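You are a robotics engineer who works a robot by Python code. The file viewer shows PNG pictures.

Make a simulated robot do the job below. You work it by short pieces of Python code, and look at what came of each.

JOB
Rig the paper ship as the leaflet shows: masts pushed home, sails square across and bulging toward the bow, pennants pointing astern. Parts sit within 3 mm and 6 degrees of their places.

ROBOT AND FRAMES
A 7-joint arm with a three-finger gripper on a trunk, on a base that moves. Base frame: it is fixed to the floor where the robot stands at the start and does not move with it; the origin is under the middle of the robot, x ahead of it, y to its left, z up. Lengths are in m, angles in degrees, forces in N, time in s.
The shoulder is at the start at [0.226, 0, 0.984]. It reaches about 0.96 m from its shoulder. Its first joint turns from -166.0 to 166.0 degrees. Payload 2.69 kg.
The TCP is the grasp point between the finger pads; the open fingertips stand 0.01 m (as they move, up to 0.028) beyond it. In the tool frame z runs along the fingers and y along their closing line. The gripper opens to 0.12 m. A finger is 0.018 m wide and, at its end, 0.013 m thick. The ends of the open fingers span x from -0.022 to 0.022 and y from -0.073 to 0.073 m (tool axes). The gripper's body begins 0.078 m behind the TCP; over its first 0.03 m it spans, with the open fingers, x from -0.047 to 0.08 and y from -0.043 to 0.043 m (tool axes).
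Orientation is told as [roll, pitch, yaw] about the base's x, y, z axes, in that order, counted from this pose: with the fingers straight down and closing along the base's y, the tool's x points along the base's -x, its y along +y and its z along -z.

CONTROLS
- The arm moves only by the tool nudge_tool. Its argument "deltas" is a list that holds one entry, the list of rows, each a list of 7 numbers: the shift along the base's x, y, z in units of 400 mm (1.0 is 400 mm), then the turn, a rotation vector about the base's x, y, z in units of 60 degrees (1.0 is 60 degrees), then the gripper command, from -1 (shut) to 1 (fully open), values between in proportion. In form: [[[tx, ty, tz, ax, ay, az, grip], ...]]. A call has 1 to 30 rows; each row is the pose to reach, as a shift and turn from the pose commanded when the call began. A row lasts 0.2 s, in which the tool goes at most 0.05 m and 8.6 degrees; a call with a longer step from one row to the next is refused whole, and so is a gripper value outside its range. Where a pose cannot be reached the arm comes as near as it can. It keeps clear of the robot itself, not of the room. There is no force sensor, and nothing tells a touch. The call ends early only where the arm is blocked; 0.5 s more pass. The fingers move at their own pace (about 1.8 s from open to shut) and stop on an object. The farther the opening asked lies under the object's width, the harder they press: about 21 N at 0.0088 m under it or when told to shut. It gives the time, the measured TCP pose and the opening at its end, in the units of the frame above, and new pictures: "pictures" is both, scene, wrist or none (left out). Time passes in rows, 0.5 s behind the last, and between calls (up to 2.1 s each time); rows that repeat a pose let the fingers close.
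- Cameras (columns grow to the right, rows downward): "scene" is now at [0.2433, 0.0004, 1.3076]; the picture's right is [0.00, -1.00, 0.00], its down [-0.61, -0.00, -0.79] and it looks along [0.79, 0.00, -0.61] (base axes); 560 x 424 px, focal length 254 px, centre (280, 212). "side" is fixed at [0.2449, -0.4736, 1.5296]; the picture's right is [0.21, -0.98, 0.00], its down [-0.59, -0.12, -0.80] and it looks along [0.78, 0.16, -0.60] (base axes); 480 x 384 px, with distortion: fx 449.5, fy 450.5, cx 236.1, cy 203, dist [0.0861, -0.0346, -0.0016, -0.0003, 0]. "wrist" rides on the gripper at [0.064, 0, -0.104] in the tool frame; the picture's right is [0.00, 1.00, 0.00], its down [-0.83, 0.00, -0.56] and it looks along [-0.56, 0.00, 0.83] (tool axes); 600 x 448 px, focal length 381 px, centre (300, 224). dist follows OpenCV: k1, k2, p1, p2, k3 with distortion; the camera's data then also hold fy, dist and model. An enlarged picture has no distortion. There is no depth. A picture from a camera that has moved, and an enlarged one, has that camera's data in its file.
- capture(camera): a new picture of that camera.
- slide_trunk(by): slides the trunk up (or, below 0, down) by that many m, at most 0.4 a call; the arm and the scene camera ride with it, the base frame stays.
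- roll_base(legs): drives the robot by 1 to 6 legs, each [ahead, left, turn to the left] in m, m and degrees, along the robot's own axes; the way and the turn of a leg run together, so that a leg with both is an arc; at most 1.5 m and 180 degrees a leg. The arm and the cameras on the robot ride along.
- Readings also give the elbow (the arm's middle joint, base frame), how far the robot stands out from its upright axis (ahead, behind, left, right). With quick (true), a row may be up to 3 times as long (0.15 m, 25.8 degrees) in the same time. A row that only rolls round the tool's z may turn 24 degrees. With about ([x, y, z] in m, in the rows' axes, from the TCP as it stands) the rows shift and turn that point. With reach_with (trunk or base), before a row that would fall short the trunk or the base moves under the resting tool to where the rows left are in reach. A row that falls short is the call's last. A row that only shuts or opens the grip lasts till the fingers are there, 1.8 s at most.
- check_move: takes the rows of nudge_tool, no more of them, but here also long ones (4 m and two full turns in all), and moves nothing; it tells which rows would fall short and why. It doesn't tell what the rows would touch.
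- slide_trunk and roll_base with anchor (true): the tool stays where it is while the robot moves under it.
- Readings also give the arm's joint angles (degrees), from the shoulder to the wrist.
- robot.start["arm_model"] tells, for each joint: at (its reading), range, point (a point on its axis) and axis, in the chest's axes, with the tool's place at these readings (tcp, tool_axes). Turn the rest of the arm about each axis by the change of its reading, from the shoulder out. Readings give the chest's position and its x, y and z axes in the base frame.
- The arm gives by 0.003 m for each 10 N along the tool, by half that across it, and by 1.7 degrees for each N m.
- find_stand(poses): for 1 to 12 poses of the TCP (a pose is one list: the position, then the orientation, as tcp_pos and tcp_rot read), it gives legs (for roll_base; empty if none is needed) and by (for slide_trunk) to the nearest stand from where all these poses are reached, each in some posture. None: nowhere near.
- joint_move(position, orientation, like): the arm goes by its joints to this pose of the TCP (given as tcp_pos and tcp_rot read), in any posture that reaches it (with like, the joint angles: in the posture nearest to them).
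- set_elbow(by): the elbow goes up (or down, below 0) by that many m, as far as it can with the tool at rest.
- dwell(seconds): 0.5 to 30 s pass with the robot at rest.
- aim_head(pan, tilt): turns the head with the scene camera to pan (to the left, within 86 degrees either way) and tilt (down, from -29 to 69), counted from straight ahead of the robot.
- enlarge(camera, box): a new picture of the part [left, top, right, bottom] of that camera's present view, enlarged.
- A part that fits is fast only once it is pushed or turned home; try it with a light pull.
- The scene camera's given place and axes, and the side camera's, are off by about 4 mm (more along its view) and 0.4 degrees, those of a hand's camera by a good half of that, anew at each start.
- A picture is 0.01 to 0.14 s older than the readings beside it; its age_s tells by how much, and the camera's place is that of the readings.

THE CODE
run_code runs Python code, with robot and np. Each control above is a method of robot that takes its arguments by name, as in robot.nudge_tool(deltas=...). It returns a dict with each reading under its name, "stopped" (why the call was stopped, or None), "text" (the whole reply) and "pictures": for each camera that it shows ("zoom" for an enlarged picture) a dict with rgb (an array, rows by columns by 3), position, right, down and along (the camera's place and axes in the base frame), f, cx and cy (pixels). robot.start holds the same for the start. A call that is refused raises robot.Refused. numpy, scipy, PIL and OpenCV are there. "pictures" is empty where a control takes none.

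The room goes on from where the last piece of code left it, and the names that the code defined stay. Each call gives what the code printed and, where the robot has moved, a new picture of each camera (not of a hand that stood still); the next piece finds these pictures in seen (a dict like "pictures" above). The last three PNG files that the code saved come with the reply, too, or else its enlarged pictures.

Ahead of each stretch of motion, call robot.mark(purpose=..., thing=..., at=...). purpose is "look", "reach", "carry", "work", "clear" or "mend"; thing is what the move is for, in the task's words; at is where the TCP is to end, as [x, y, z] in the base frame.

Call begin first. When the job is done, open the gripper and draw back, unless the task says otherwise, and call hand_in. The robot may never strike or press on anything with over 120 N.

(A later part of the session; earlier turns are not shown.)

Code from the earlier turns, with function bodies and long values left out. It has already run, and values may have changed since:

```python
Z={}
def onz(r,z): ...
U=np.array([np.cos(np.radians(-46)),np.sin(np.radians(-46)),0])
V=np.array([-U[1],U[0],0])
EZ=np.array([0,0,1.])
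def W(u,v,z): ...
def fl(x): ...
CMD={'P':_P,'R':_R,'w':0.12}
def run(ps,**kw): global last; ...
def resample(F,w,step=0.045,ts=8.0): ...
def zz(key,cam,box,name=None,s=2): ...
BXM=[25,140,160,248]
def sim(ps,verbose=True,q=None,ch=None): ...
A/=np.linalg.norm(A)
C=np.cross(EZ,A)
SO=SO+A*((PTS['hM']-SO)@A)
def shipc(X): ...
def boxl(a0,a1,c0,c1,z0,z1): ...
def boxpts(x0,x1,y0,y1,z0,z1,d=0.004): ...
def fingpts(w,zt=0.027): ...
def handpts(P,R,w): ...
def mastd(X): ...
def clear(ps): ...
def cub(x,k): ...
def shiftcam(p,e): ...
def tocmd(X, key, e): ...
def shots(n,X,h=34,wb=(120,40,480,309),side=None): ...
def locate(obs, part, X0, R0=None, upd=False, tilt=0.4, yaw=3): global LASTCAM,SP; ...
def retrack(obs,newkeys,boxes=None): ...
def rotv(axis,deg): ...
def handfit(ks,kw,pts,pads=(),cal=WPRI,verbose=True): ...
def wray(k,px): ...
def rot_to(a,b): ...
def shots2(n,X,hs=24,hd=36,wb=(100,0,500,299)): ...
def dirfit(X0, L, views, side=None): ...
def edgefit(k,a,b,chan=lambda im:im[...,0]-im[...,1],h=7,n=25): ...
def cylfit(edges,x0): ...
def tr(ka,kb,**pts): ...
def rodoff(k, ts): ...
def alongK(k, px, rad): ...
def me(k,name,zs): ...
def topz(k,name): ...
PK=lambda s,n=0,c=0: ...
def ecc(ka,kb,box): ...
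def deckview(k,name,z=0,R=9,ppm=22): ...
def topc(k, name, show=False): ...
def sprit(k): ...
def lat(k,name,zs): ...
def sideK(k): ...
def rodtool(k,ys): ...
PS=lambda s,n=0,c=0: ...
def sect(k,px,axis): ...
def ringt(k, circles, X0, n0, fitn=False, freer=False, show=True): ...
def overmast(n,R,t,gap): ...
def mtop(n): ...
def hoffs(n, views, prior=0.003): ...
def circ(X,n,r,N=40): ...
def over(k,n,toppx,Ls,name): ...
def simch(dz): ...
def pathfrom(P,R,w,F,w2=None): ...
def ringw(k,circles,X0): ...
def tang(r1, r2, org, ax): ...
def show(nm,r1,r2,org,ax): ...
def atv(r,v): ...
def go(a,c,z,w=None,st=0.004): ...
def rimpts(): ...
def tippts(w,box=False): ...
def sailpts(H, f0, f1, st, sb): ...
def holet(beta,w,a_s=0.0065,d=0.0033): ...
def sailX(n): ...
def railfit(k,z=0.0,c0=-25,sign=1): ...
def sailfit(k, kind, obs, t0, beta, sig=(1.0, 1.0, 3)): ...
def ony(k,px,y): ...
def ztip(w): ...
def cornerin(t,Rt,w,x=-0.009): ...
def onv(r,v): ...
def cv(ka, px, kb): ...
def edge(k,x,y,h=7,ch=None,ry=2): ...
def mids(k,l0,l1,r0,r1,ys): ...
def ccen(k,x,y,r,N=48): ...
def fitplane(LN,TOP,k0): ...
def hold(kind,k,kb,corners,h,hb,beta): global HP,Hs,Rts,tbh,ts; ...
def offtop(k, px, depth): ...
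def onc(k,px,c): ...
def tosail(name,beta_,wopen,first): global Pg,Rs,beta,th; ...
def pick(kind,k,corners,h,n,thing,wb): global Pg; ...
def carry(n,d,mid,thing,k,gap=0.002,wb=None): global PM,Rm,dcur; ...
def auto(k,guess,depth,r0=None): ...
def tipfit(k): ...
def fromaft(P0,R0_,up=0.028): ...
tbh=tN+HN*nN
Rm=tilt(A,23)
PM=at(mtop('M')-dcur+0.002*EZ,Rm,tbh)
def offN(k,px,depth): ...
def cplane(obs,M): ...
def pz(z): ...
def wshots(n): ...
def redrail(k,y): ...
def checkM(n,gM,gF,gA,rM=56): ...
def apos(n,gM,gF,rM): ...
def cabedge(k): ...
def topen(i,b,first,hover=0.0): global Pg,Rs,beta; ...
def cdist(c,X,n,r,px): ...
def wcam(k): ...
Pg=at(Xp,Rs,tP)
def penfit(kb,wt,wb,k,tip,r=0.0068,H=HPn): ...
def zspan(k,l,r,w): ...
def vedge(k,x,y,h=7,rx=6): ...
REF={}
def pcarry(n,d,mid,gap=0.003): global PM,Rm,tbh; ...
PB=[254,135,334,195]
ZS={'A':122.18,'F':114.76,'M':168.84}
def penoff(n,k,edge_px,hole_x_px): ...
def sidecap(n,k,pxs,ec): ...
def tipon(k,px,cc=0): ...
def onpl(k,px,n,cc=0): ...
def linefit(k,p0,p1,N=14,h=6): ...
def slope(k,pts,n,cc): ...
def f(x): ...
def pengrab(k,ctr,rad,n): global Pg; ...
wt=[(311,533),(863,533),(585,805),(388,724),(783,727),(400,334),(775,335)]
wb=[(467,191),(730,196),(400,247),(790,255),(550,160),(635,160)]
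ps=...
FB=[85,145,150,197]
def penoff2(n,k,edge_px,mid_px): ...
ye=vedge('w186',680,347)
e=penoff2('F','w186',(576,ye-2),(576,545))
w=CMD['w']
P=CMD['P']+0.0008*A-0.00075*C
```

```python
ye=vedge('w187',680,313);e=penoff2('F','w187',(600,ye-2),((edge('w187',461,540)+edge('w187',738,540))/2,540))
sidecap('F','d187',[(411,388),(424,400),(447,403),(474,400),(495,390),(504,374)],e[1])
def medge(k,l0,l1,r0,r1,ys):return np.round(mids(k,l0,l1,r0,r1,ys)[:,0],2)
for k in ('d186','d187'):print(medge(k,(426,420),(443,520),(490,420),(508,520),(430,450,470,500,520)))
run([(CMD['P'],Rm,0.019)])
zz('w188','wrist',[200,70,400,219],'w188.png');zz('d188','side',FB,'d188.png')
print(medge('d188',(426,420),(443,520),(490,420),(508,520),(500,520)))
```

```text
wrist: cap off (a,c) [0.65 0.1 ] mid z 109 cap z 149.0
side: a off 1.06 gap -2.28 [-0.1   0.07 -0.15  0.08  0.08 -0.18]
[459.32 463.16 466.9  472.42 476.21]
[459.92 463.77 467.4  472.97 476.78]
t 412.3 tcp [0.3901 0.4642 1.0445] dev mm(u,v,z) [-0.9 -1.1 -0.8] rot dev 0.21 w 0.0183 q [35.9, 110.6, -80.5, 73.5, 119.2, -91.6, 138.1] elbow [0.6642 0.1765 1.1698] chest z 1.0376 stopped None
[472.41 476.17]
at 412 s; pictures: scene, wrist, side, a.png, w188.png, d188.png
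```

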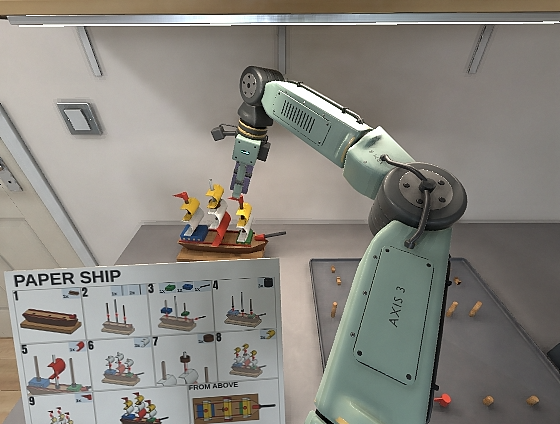

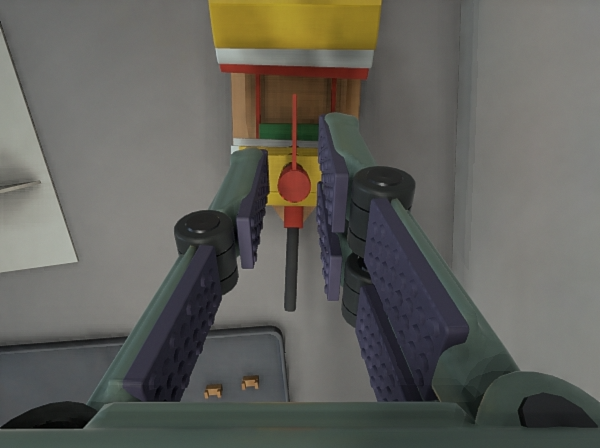

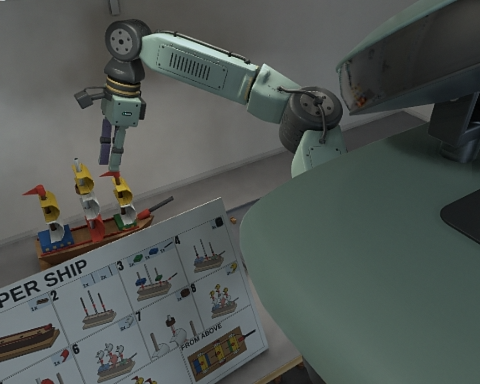

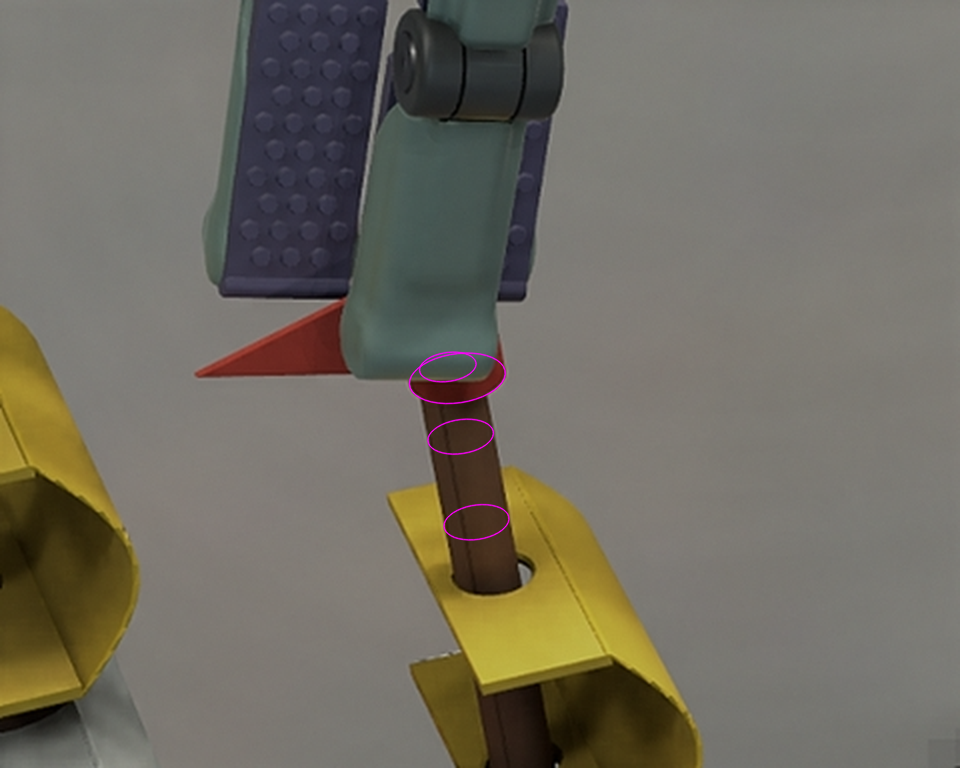

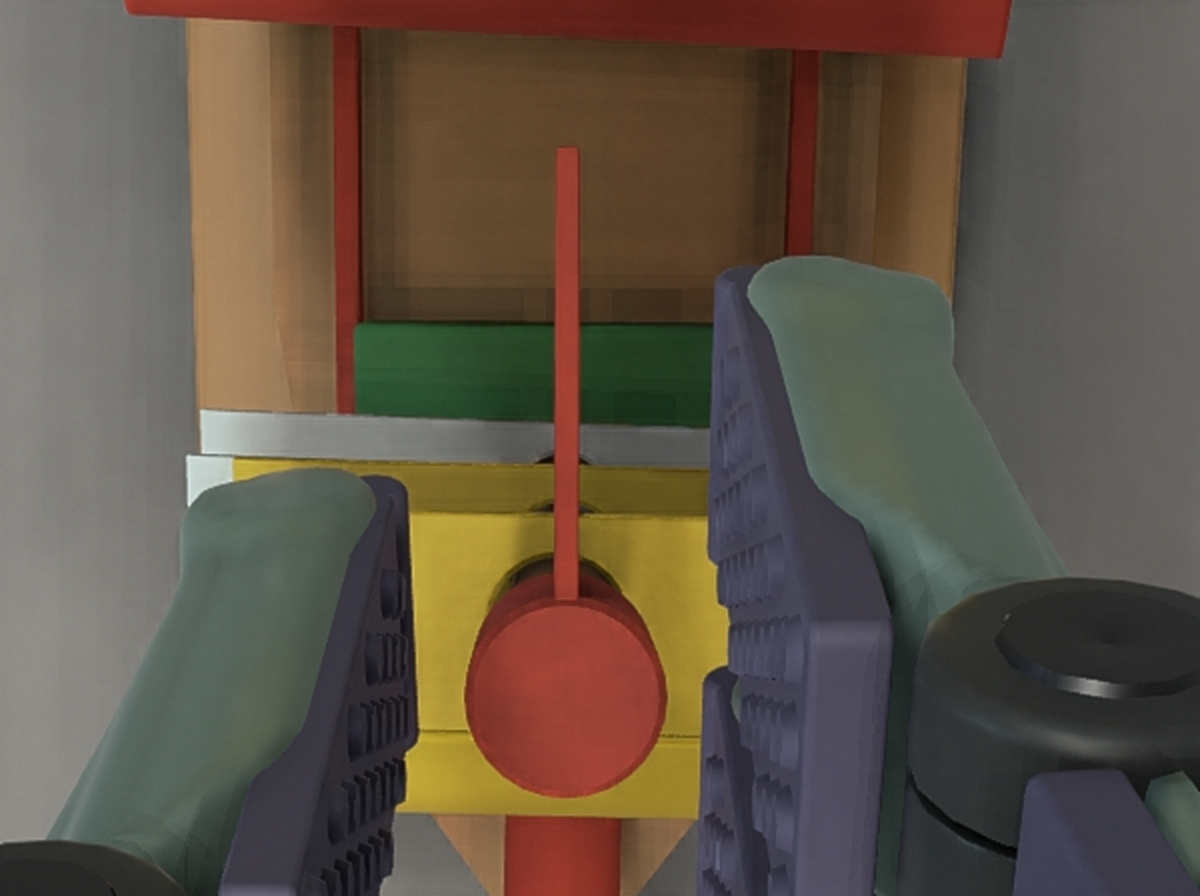

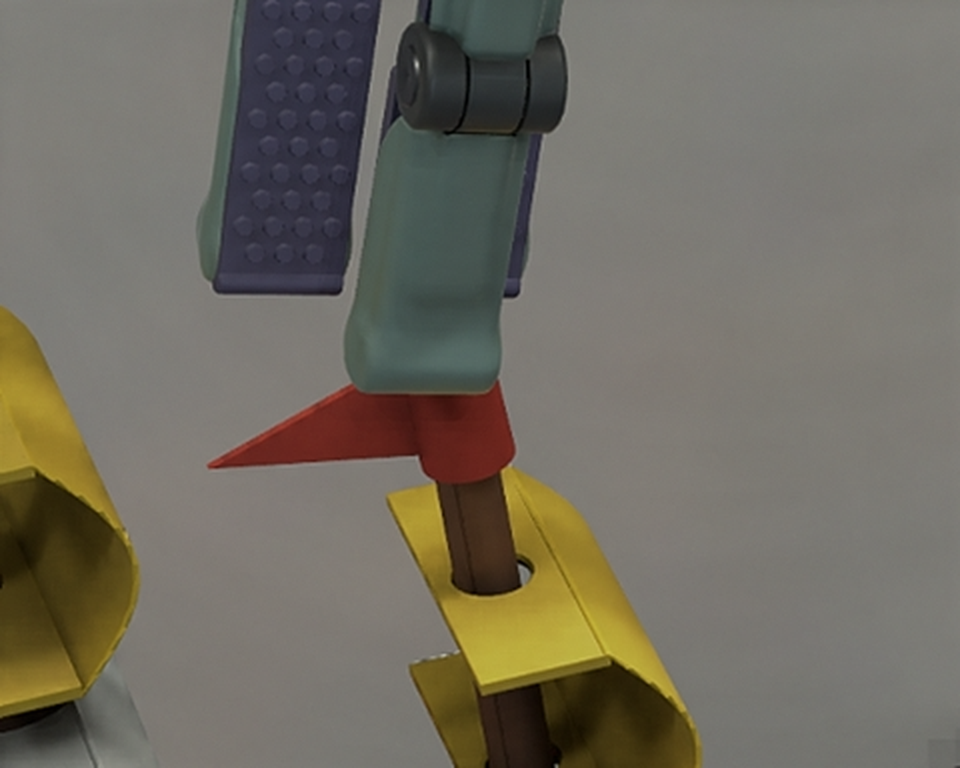

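```python
k='d188';up=slope(k,linefit(k,(222,458),(345,389)),'F',0.75);lo=slope(k,linefit(k,(230,467),(405,456)),'F',-0.75);print('droop',(up[0]+lo[0])/2)
sidecap('F','d188',[(423,470),(436,481),(459,484),(486,479),(506,468),(515,452)],0.3)
P0=CMD['P'].copy()
ps=topen(1,20,[(P0+0.018*EZ+0.01*A,Rm),(P0+0.022*EZ+0.06*A-0.01*C,Rm)],hover=0.01)
ps=[(P0+0.012*EZ+0.002*A,Rm,0.024)]+ps
print([(np.round(shipc(p[0])*1000)).astype(int).tolist() for p in ps])
robot.mark(purpose='reach',thing='pennant',at=fl(Pg))
run(ps)
zz('w189','wrist',[200,60,400,209],'w189.png');zz('d189','side',BXM,'d189.png')
print([topc('d189',n) for n in 'M'])
```

```text
droop 3.39089211611122
side: a off 0.44 gap -16.05 [-0.18  0.12  0.07 -0.05 -0.1   0.02]
sim: n 15 q [ 121.   85.  -80.  120.  111. -101.   92.] elbow [ 0.8224 -0.2721  1.0144] min elbow z 1.014 leaf 0.157 err 0.0000 wrist top 1.290 margin 11
hand: leaflet 0.121 masts mm {'A': np.float64(154.3), 'M': np.float64(72.0), 'F': np.float64(36.4)} lowest z 0.8298
every row is in reach
[[75, 1, 197], [105, -3, 205], [145, -19, 202], [177, -46, 190], [209, -74, 178], [242, -101, 166], [274, -128, 154], [307, -156, 142], [339, -183, 130], [371, -210, 118], [404, -237, 105], [436, -265, 93], [469, -292, 81], [489, -318, 53], [508, -343, 22], [508, -343, 2]]
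t 416.3 tcp [0.7879 0.0789 0.8639] dev mm(u,v,z) [-2.1 -0.7  1.2] rot dev 0.23 w 0.0245 q [119.8, 77.5, -74.7, 119.8, 107.4, -108.9, 94.9] elbow [ 0.8214 -0.2574  0.966 ] chest z 1.0356 stopped None
[(-0.65, -0.22)]
at 416 s; pictures: scene, wrist, side, a.png, w189.png, d189.png
```

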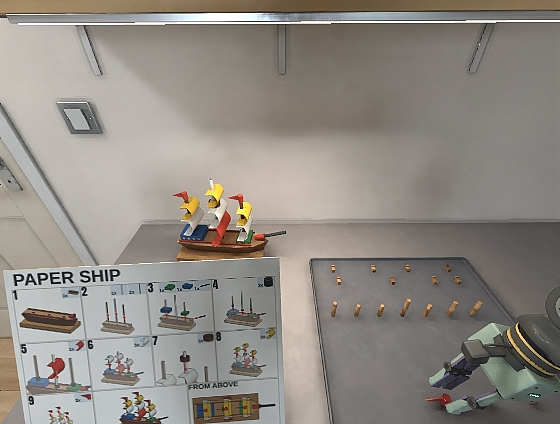

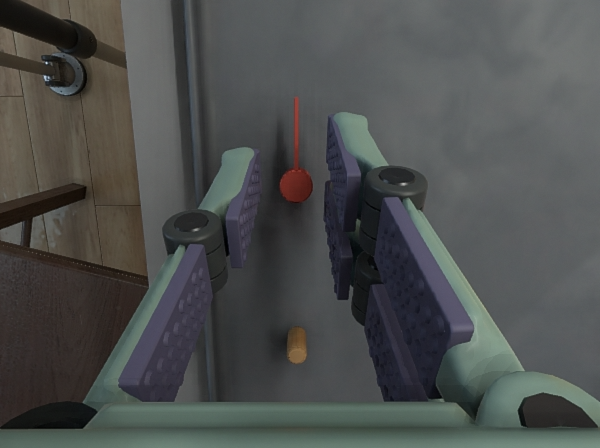

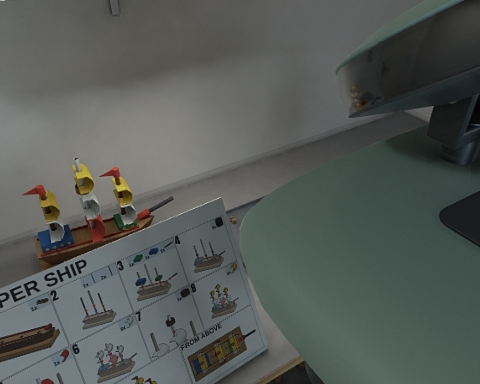

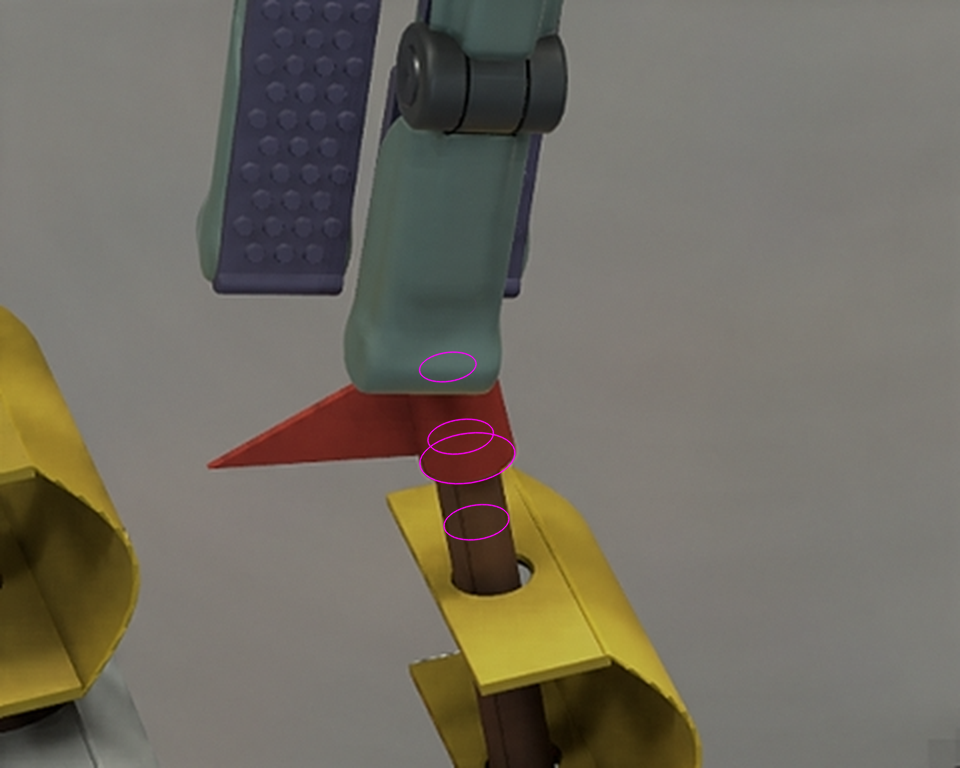

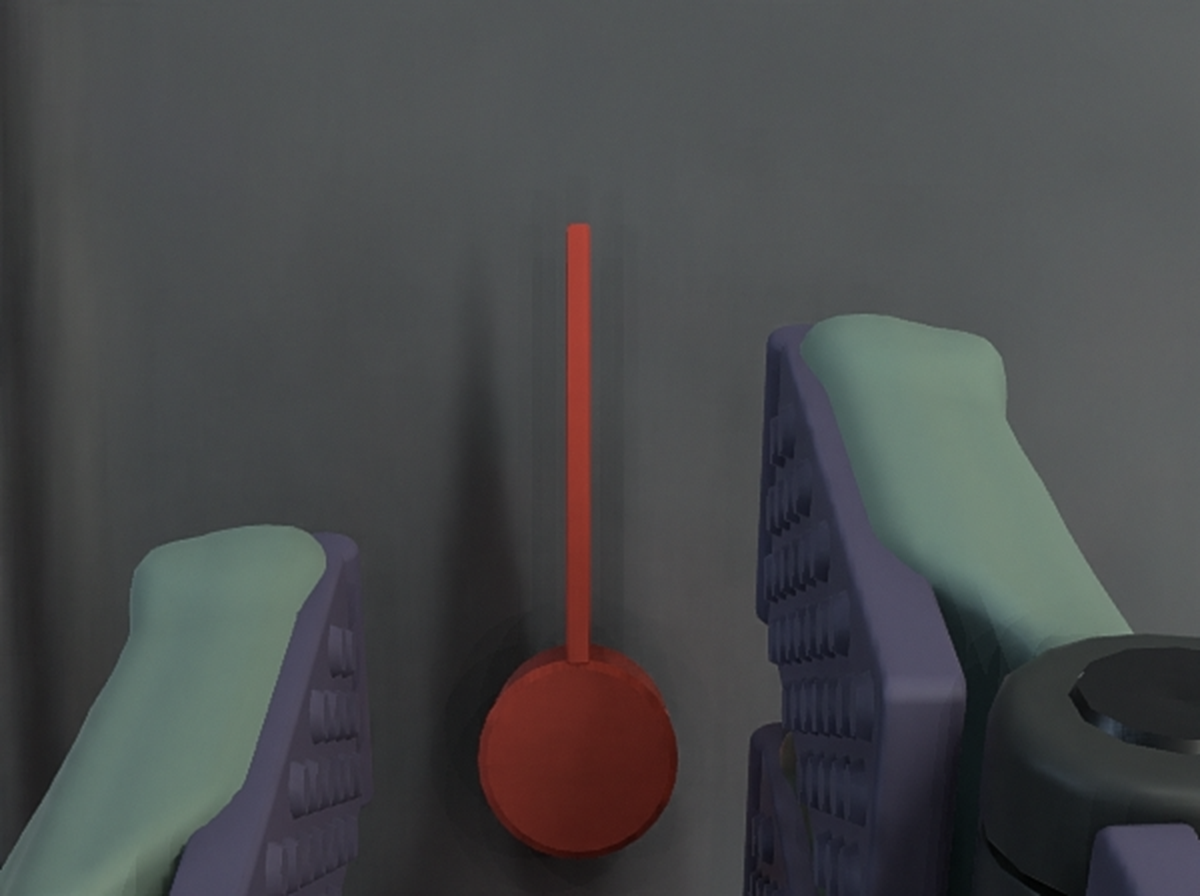

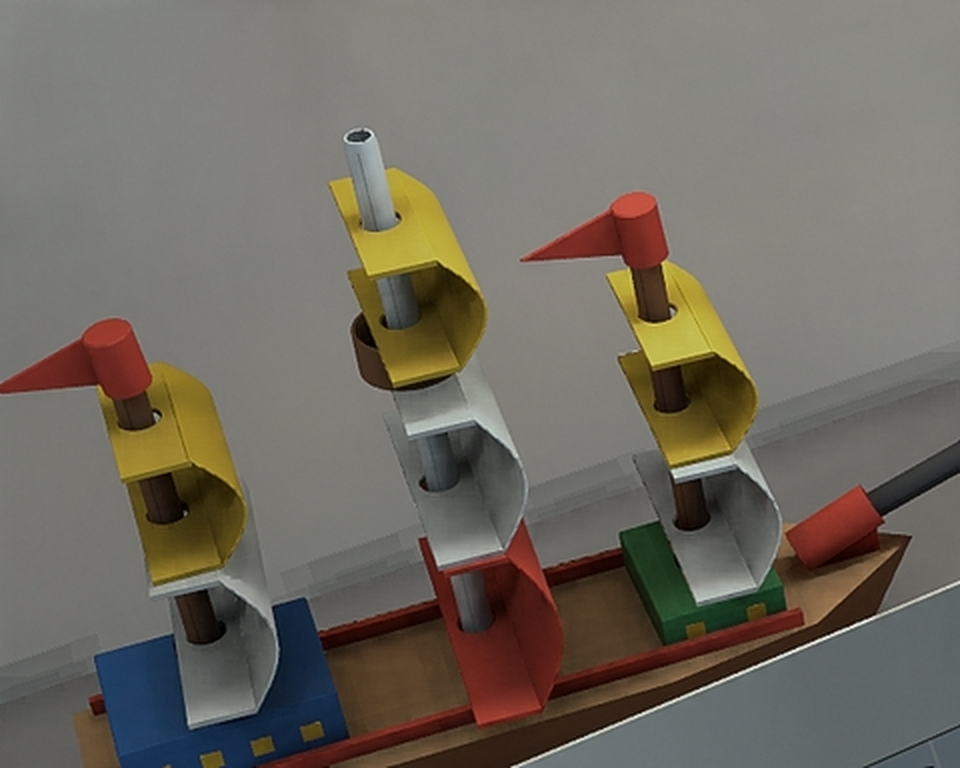

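```python
tP=np.array([-0.0046,-0.0003,0.0165]);pengrab('w189',(578.5,758),99.6,190)
```

```text
ring tool mm [-9.73  0.86 33.08] axis [-0.342 -0.     0.94 ] max res mm 0.00
[0.7879 0.0805 0.8283]
[ -1.0963   1.1675 -16.5835]
t 417.5 tcp [0.7884 0.079  0.8449] dev mm(u,v,z) [-0.5 -1.8 -1.2] rot dev 0.36 w 0.0137 q [119.6, 74.4, -75.7, 120.1, 104.1, -109.8, 94.8] elbow [ 0.8188 -0.2563  0.9485] chest z 1.037 stopped None
t 418.6 tcp [0.7856 0.0811 0.8739] dev mm(u,v,z) [-3.3  0.3 -0.2] rot dev 0.28 w 0.0137 q [119.7, 79.9, -74.9, 119.7, 109.2, -107.6, 95.1] elbow [ 0.8234 -0.2611  0.9835] chest z 1.038 stopped None
at 419 s; pictures: scene, wrist, side, w190.png, w190b.png
```

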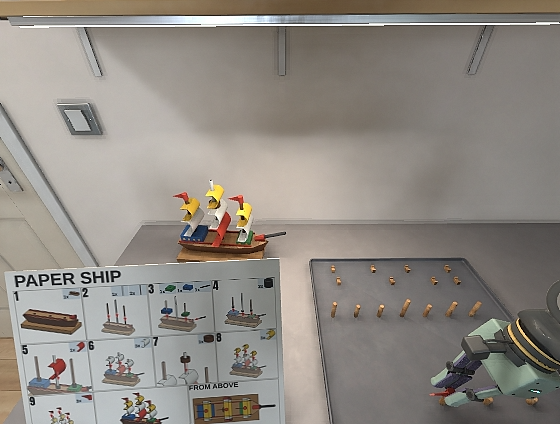

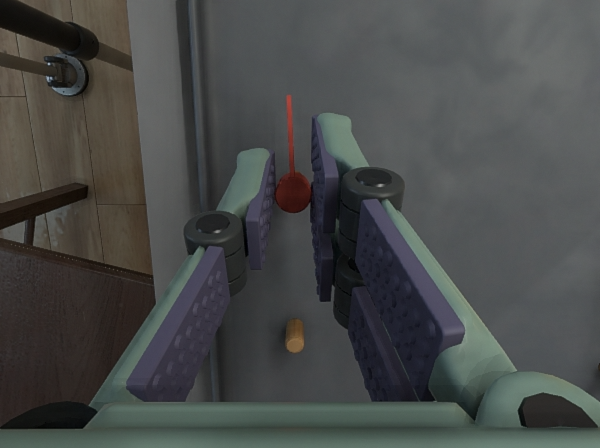

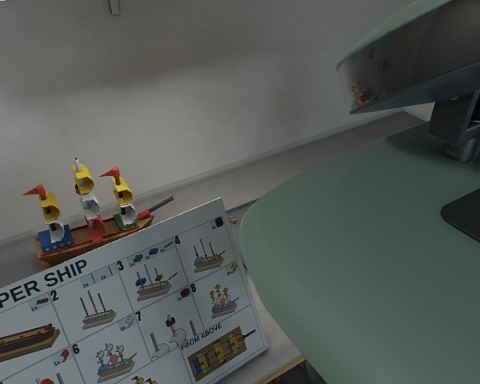

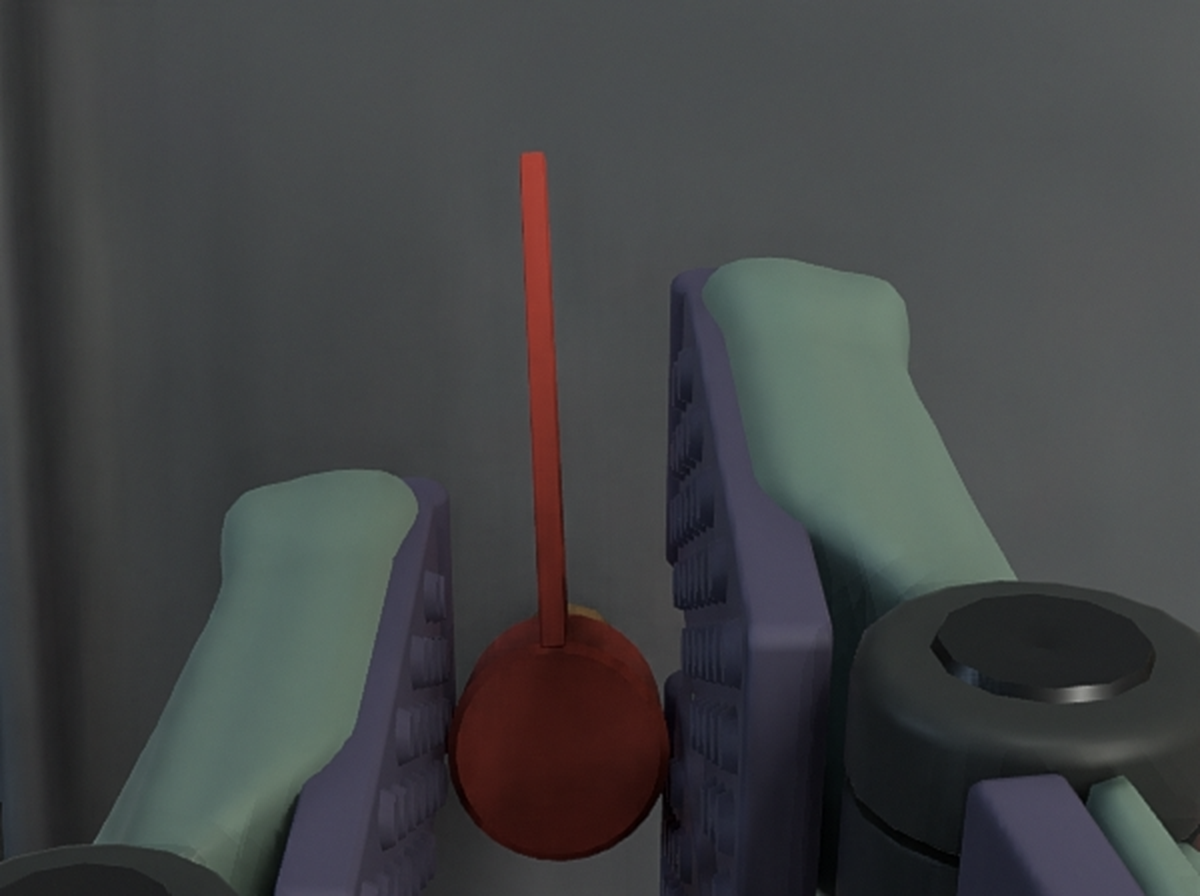

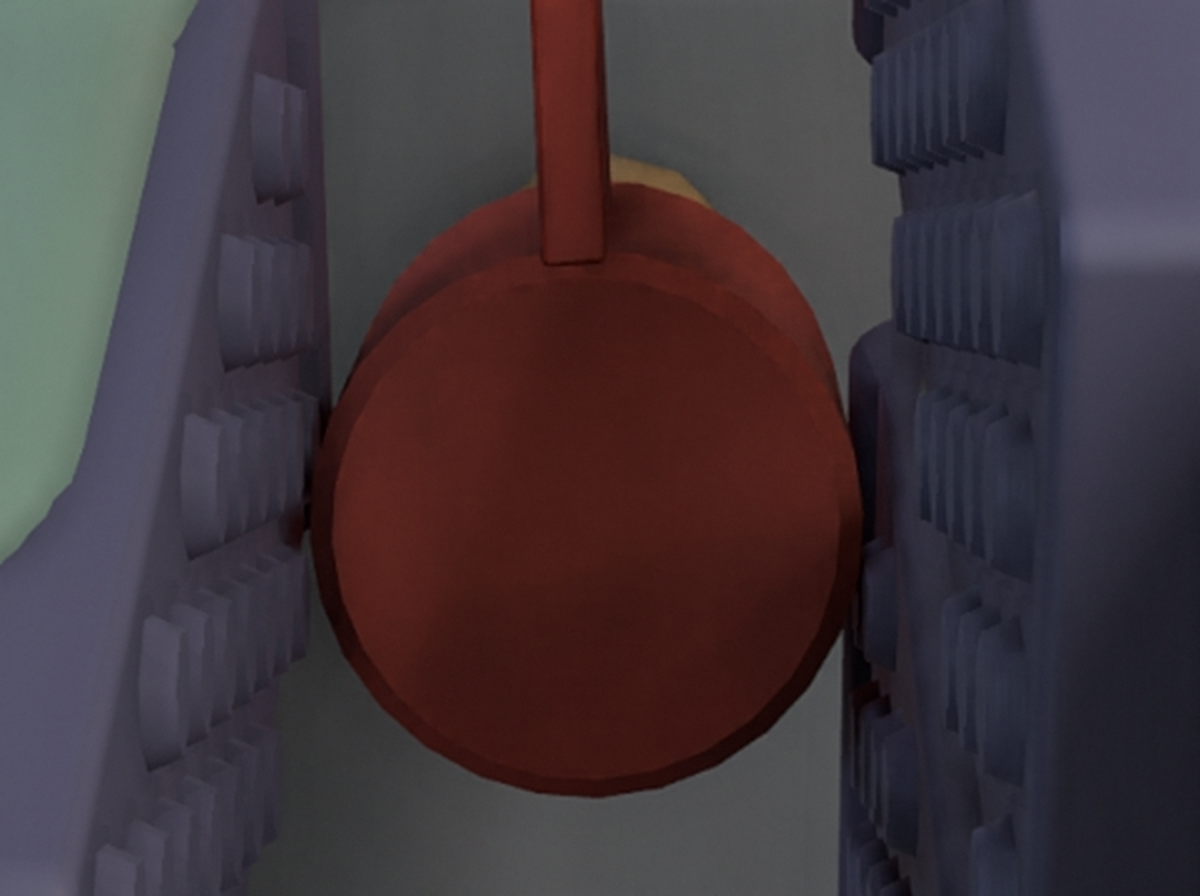

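```python
wt=[(310,523),(863,523),(595,797),(388,714),(783,718),(400,322),(775,323)];wb=[(530,187),(708,207),(430,243),(780,262),(630,182),(480,208)]
tp_,Rp_,Tp_=penfit('w190b',wt,wb,'w190',(533,153))
MB=[46,133,111,185];zz('d190','side',MB,'d190.png')
ps=pcarry('M',(-0.3,-1.3,-2.8),[lambda P:W(0.66,0.28,1.02),lambda P:P+0.13*A-0.04*C+0.0*EZ,lambda P:P+0.04*A+0.006*EZ,lambda P:P+0.012*A+0.007*EZ])
# reference for the main sail from the last free view
k='w178';c0,ax=ccen(k,497,389,106);T=shipc(onz(wray(k,c0),SO[2]+0.19635))*1000;E_=shipc(onz(wray(k,(520,vedge(k,700,244)+2)),SO[2]+ZS['M']/1000))*1000;print(T-E_,REF['M'])
```

```text
top [-4.84 -0.22 16.9 ] roll,pitch,yaw vs tray [-0.14 -0.33  2.44] flag 35.6 res 0.8
sim: n 19 q [ 26. 112. -77.  65. 117. -94. 145.] elbow [0.6093 0.1981 1.1807] min elbow z 1.013 leaf 0.141 err 0.0000 wrist top 1.324 margin 10
hand: leaflet 0.138 masts mm {'A': np.float64(83.5), 'M': np.float64(11.7), 'F': np.float64(59.3)} lowest z 0.8706
every row is in reach
[[484, -325, 7], [463, -297, 27], [442, -268, 46], [420, -240, 66], [399, -212, 86], [378, -184, 105], [356, -156, 124], [321, -138, 136], [287, -120, 147], [252, -102, 159], [218, -85, 170], [184, -67, 182], [149, -49, 193], [114, -32, 201], [77, -15, 204], [40, 1, 206], [0, 1, 207], [0, 1, 203], [0, 1, 200]]
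[ 8.7609 -0.3066 27.51  ] [ 8.2697  0.0827 27.5063]
at 419 s; pictures: scene, wrist, side, d190.png
```

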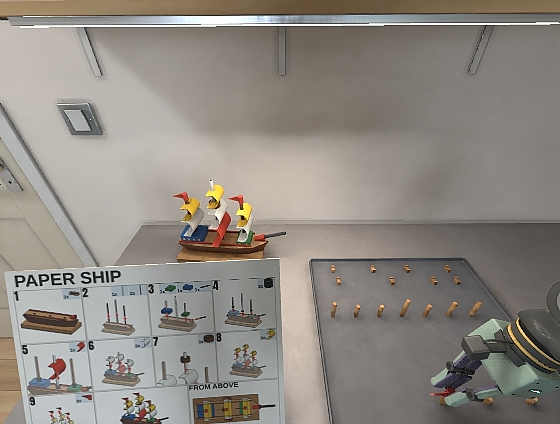

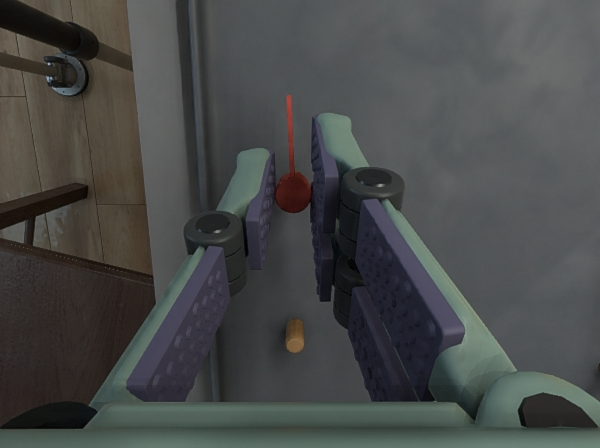

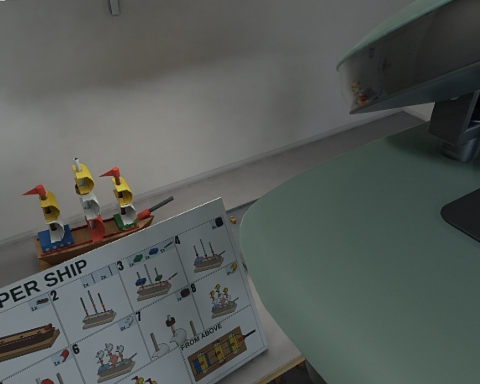

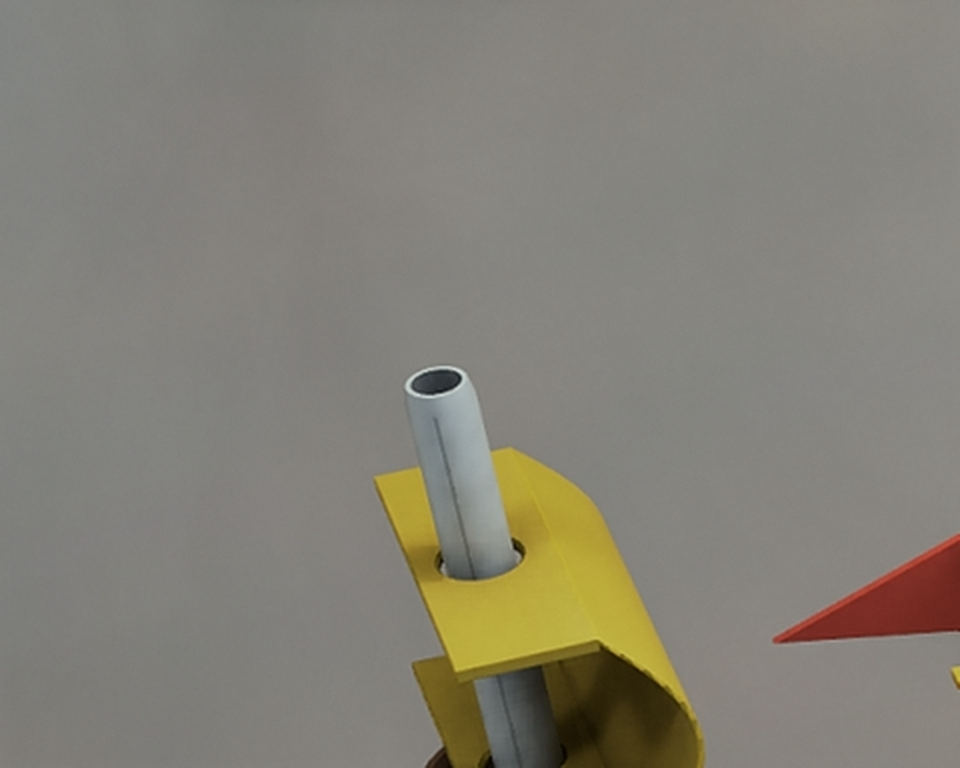

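```python
REF['M'][0]=8.7;P0,R0_=CMD['P'].copy(),CMD['R'].copy();w=CMD['w']
F=[(P0,R0_),(P0+0.03*EZ+0.02*V-0.02*U,R0_),(W(0.66,0.28,1.02),Rm),(PM+0.13*A-0.04*C-0.002*EZ,Rm),(PM+0.05*A+0.004*EZ,Rm),(PM+0.018*A+0.004*EZ,Rm)]
ps=resample(F,w,step=0.042)+[(PM+0.003*A+0.0035*EZ,Rm,w),(PM+0.001*EZ,Rm,w),(PM,Rm,w)];sim(ps);clear(ps)
robot.mark(purpose='carry',thing='pennant',at=fl(PM-0.005*EZ))
run(ps)
zz('w191','wrist',PB,'w191.png');zz('d191','side',MB,'d191.png')
```

```text
sim: n 19 q [ 26. 112. -77.  65. 117. -94. 145.] elbow [0.6093 0.1983 1.1803] min elbow z 1.014 leaf 0.141 err 0.0000 wrist top 1.321 margin 10
hand: leaflet 0.138 masts mm {'A': np.float64(83.5), 'M': np.float64(11.7), 'F': np.float64(57.8)} lowest z 0.8715
t 422.6 tcp [0.3196 0.4718 1.0962] dev mm(u,v,z) [-0.2 -0.7 -0.1] rot dev 0.16 w 0.0137 q [25.8, 113.3, -78.2, 64.4, 119.2, -93.5, 144.8] elbow [0.6059 0.1961 1.1848] chest z 1.0363 stopped None
at 423 s; pictures: scene, wrist, side, w191.png, d191.png
```

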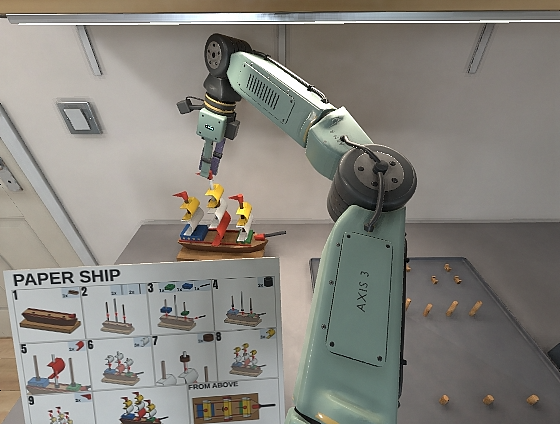

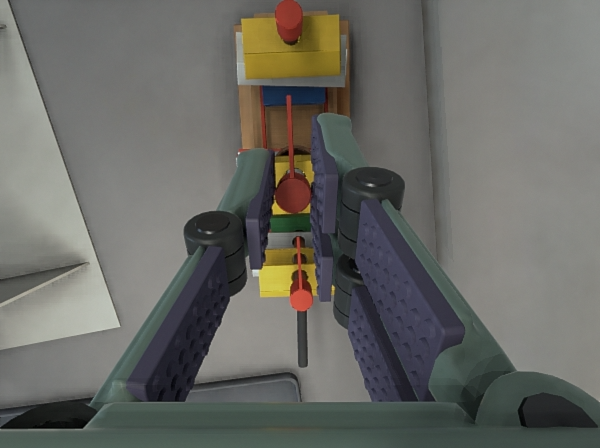

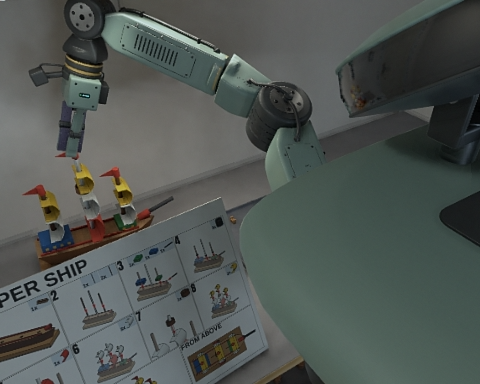

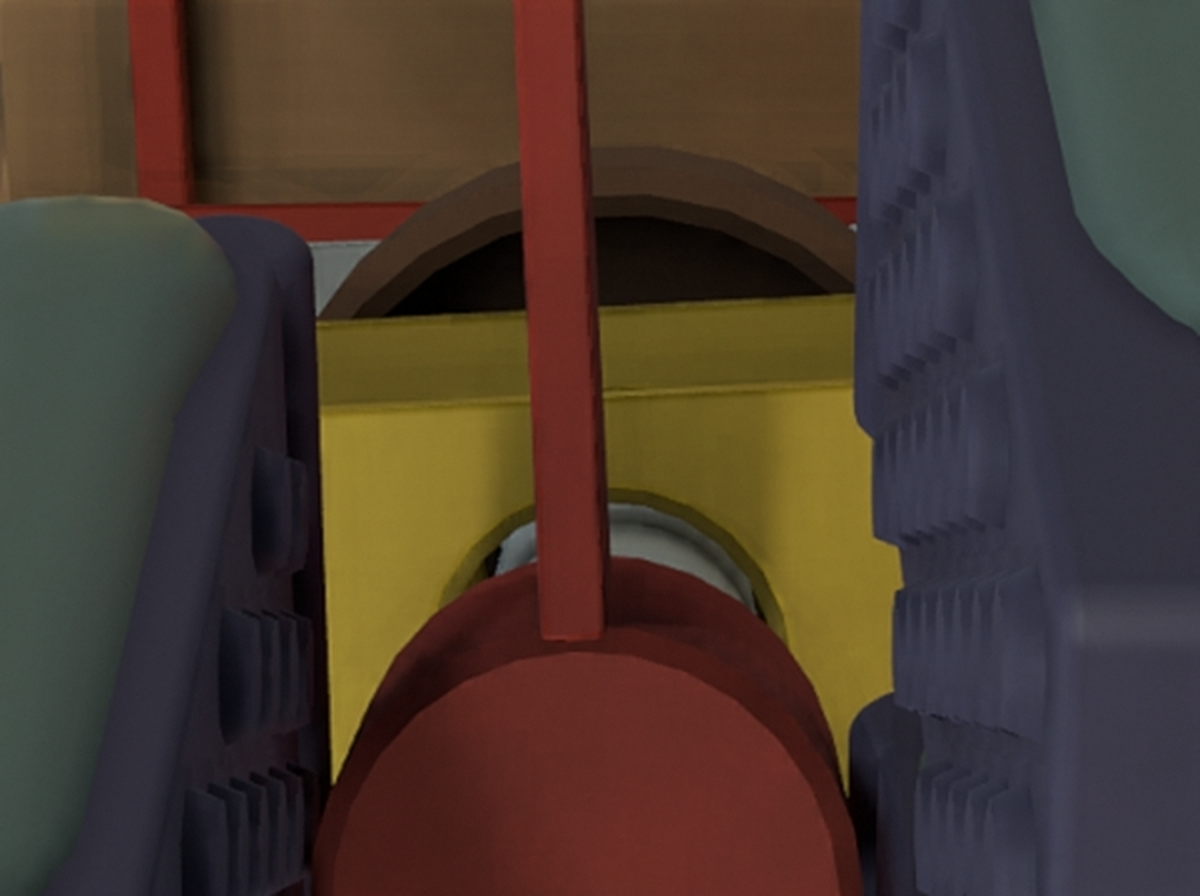

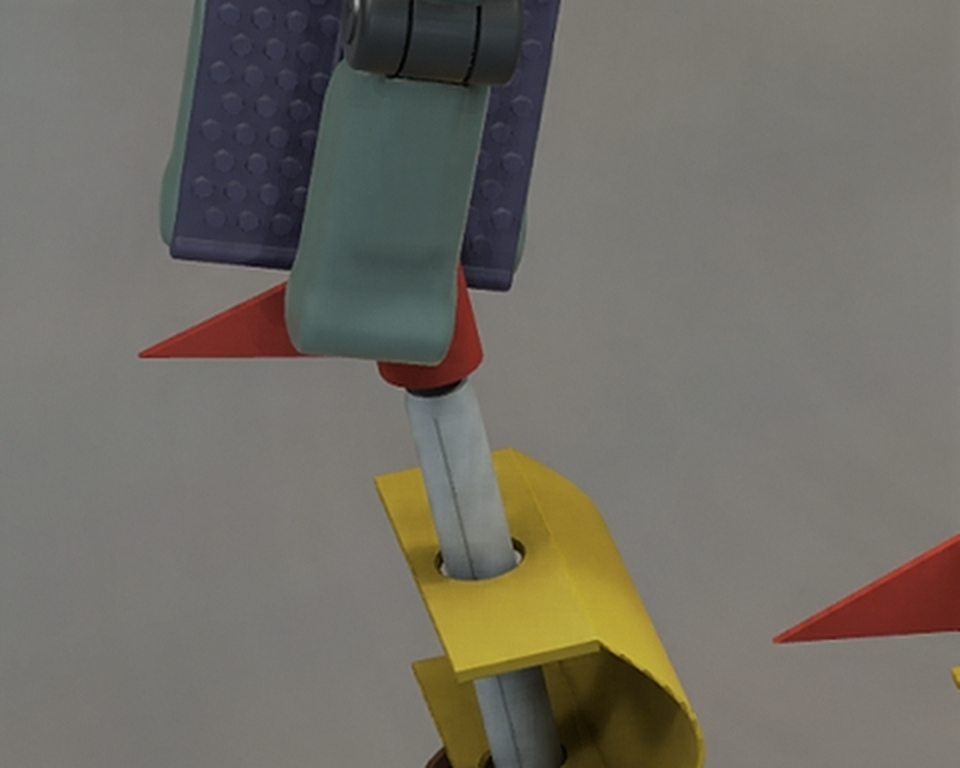

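```python
def circfit(pts):
    p=np.array(pts,float);s=np.linalg.lstsq(np.c_[2*p,np.ones(len(p))],(p**2).sum(1),rcond=None)[0];return s[:2],np.sqrt(s[2]+s[0]**2+s[1]**2)
hc,hr=circfit([(440,607),(465,558),(500,522),(615,488),(690,503),(745,548),(785,635)]);print(hc,hr)
REF['M'][1]=0.29
ye=vedge('w191',660,395);print(ye);e=penoff('M','w191',(hc[0]-11,ye+2.7),hc)
sidecap('M','d191',[(380,371),(393,385),(418,390),(447,386),(470,375),(483,357)],e[1])
for k in ('d190','d191'):print(medge(k,(421,470),(435,530),(497,470),(510,530),(480,500,520)))
```

```text
[609.0884 664.3387] 178.73686936044308
393.0352599956293
wrist: cap off (a,c) [ 0.2  -0.35] cap z 200.0
side: a off -0.24 gap 3.21 [-0.06 -0.13  0.07  0.1  -0.11 -0.09]
[460.41 465.08 469.99]
[460.4  465.23 470.11]
at 423 s; pictures: a.png
```

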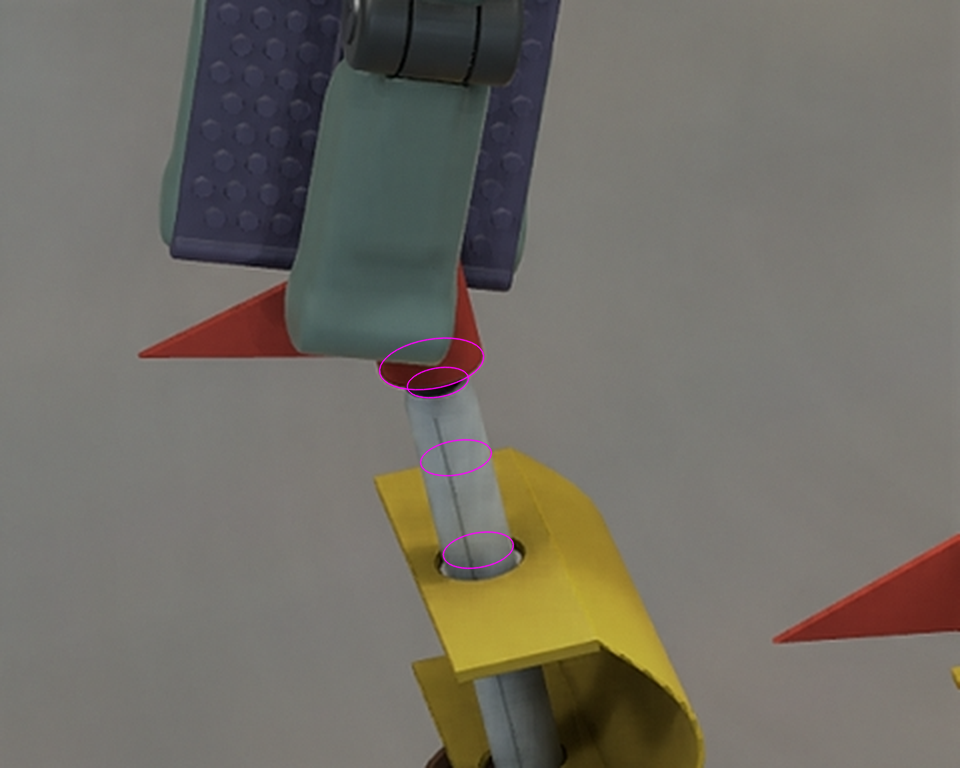

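```python
P=CMD['P']+0.0001*A+0.0002*C
run([(P-0.002*EZ,Rm,w),(P-0.004*EZ,Rm,w),(P-0.0049*EZ,Rm,w)])
zz('w192','wrist',PB,'w192.png');zz('d192','side',MB,'d192.png')
print(medge('d192',(421,470),(435,530),(497,470),(510,530),(480,500,520)))
```

```text
t 423.3 tcp [0.3195 0.4718 1.0912] dev mm(u,v,z) [-0.4 -0.9 -0.2] rot dev 0.16 w 0.0137 q [26.1, 112.9, -78.3, 65.0, 118.9, -93.1, 144.9] elbow [0.6107 0.1975 1.1838] chest z 1.0363 stopped None
[460.37 465.19 470.09]
at 423 s; pictures: scene, wrist, side, w192.png, d192.png
```

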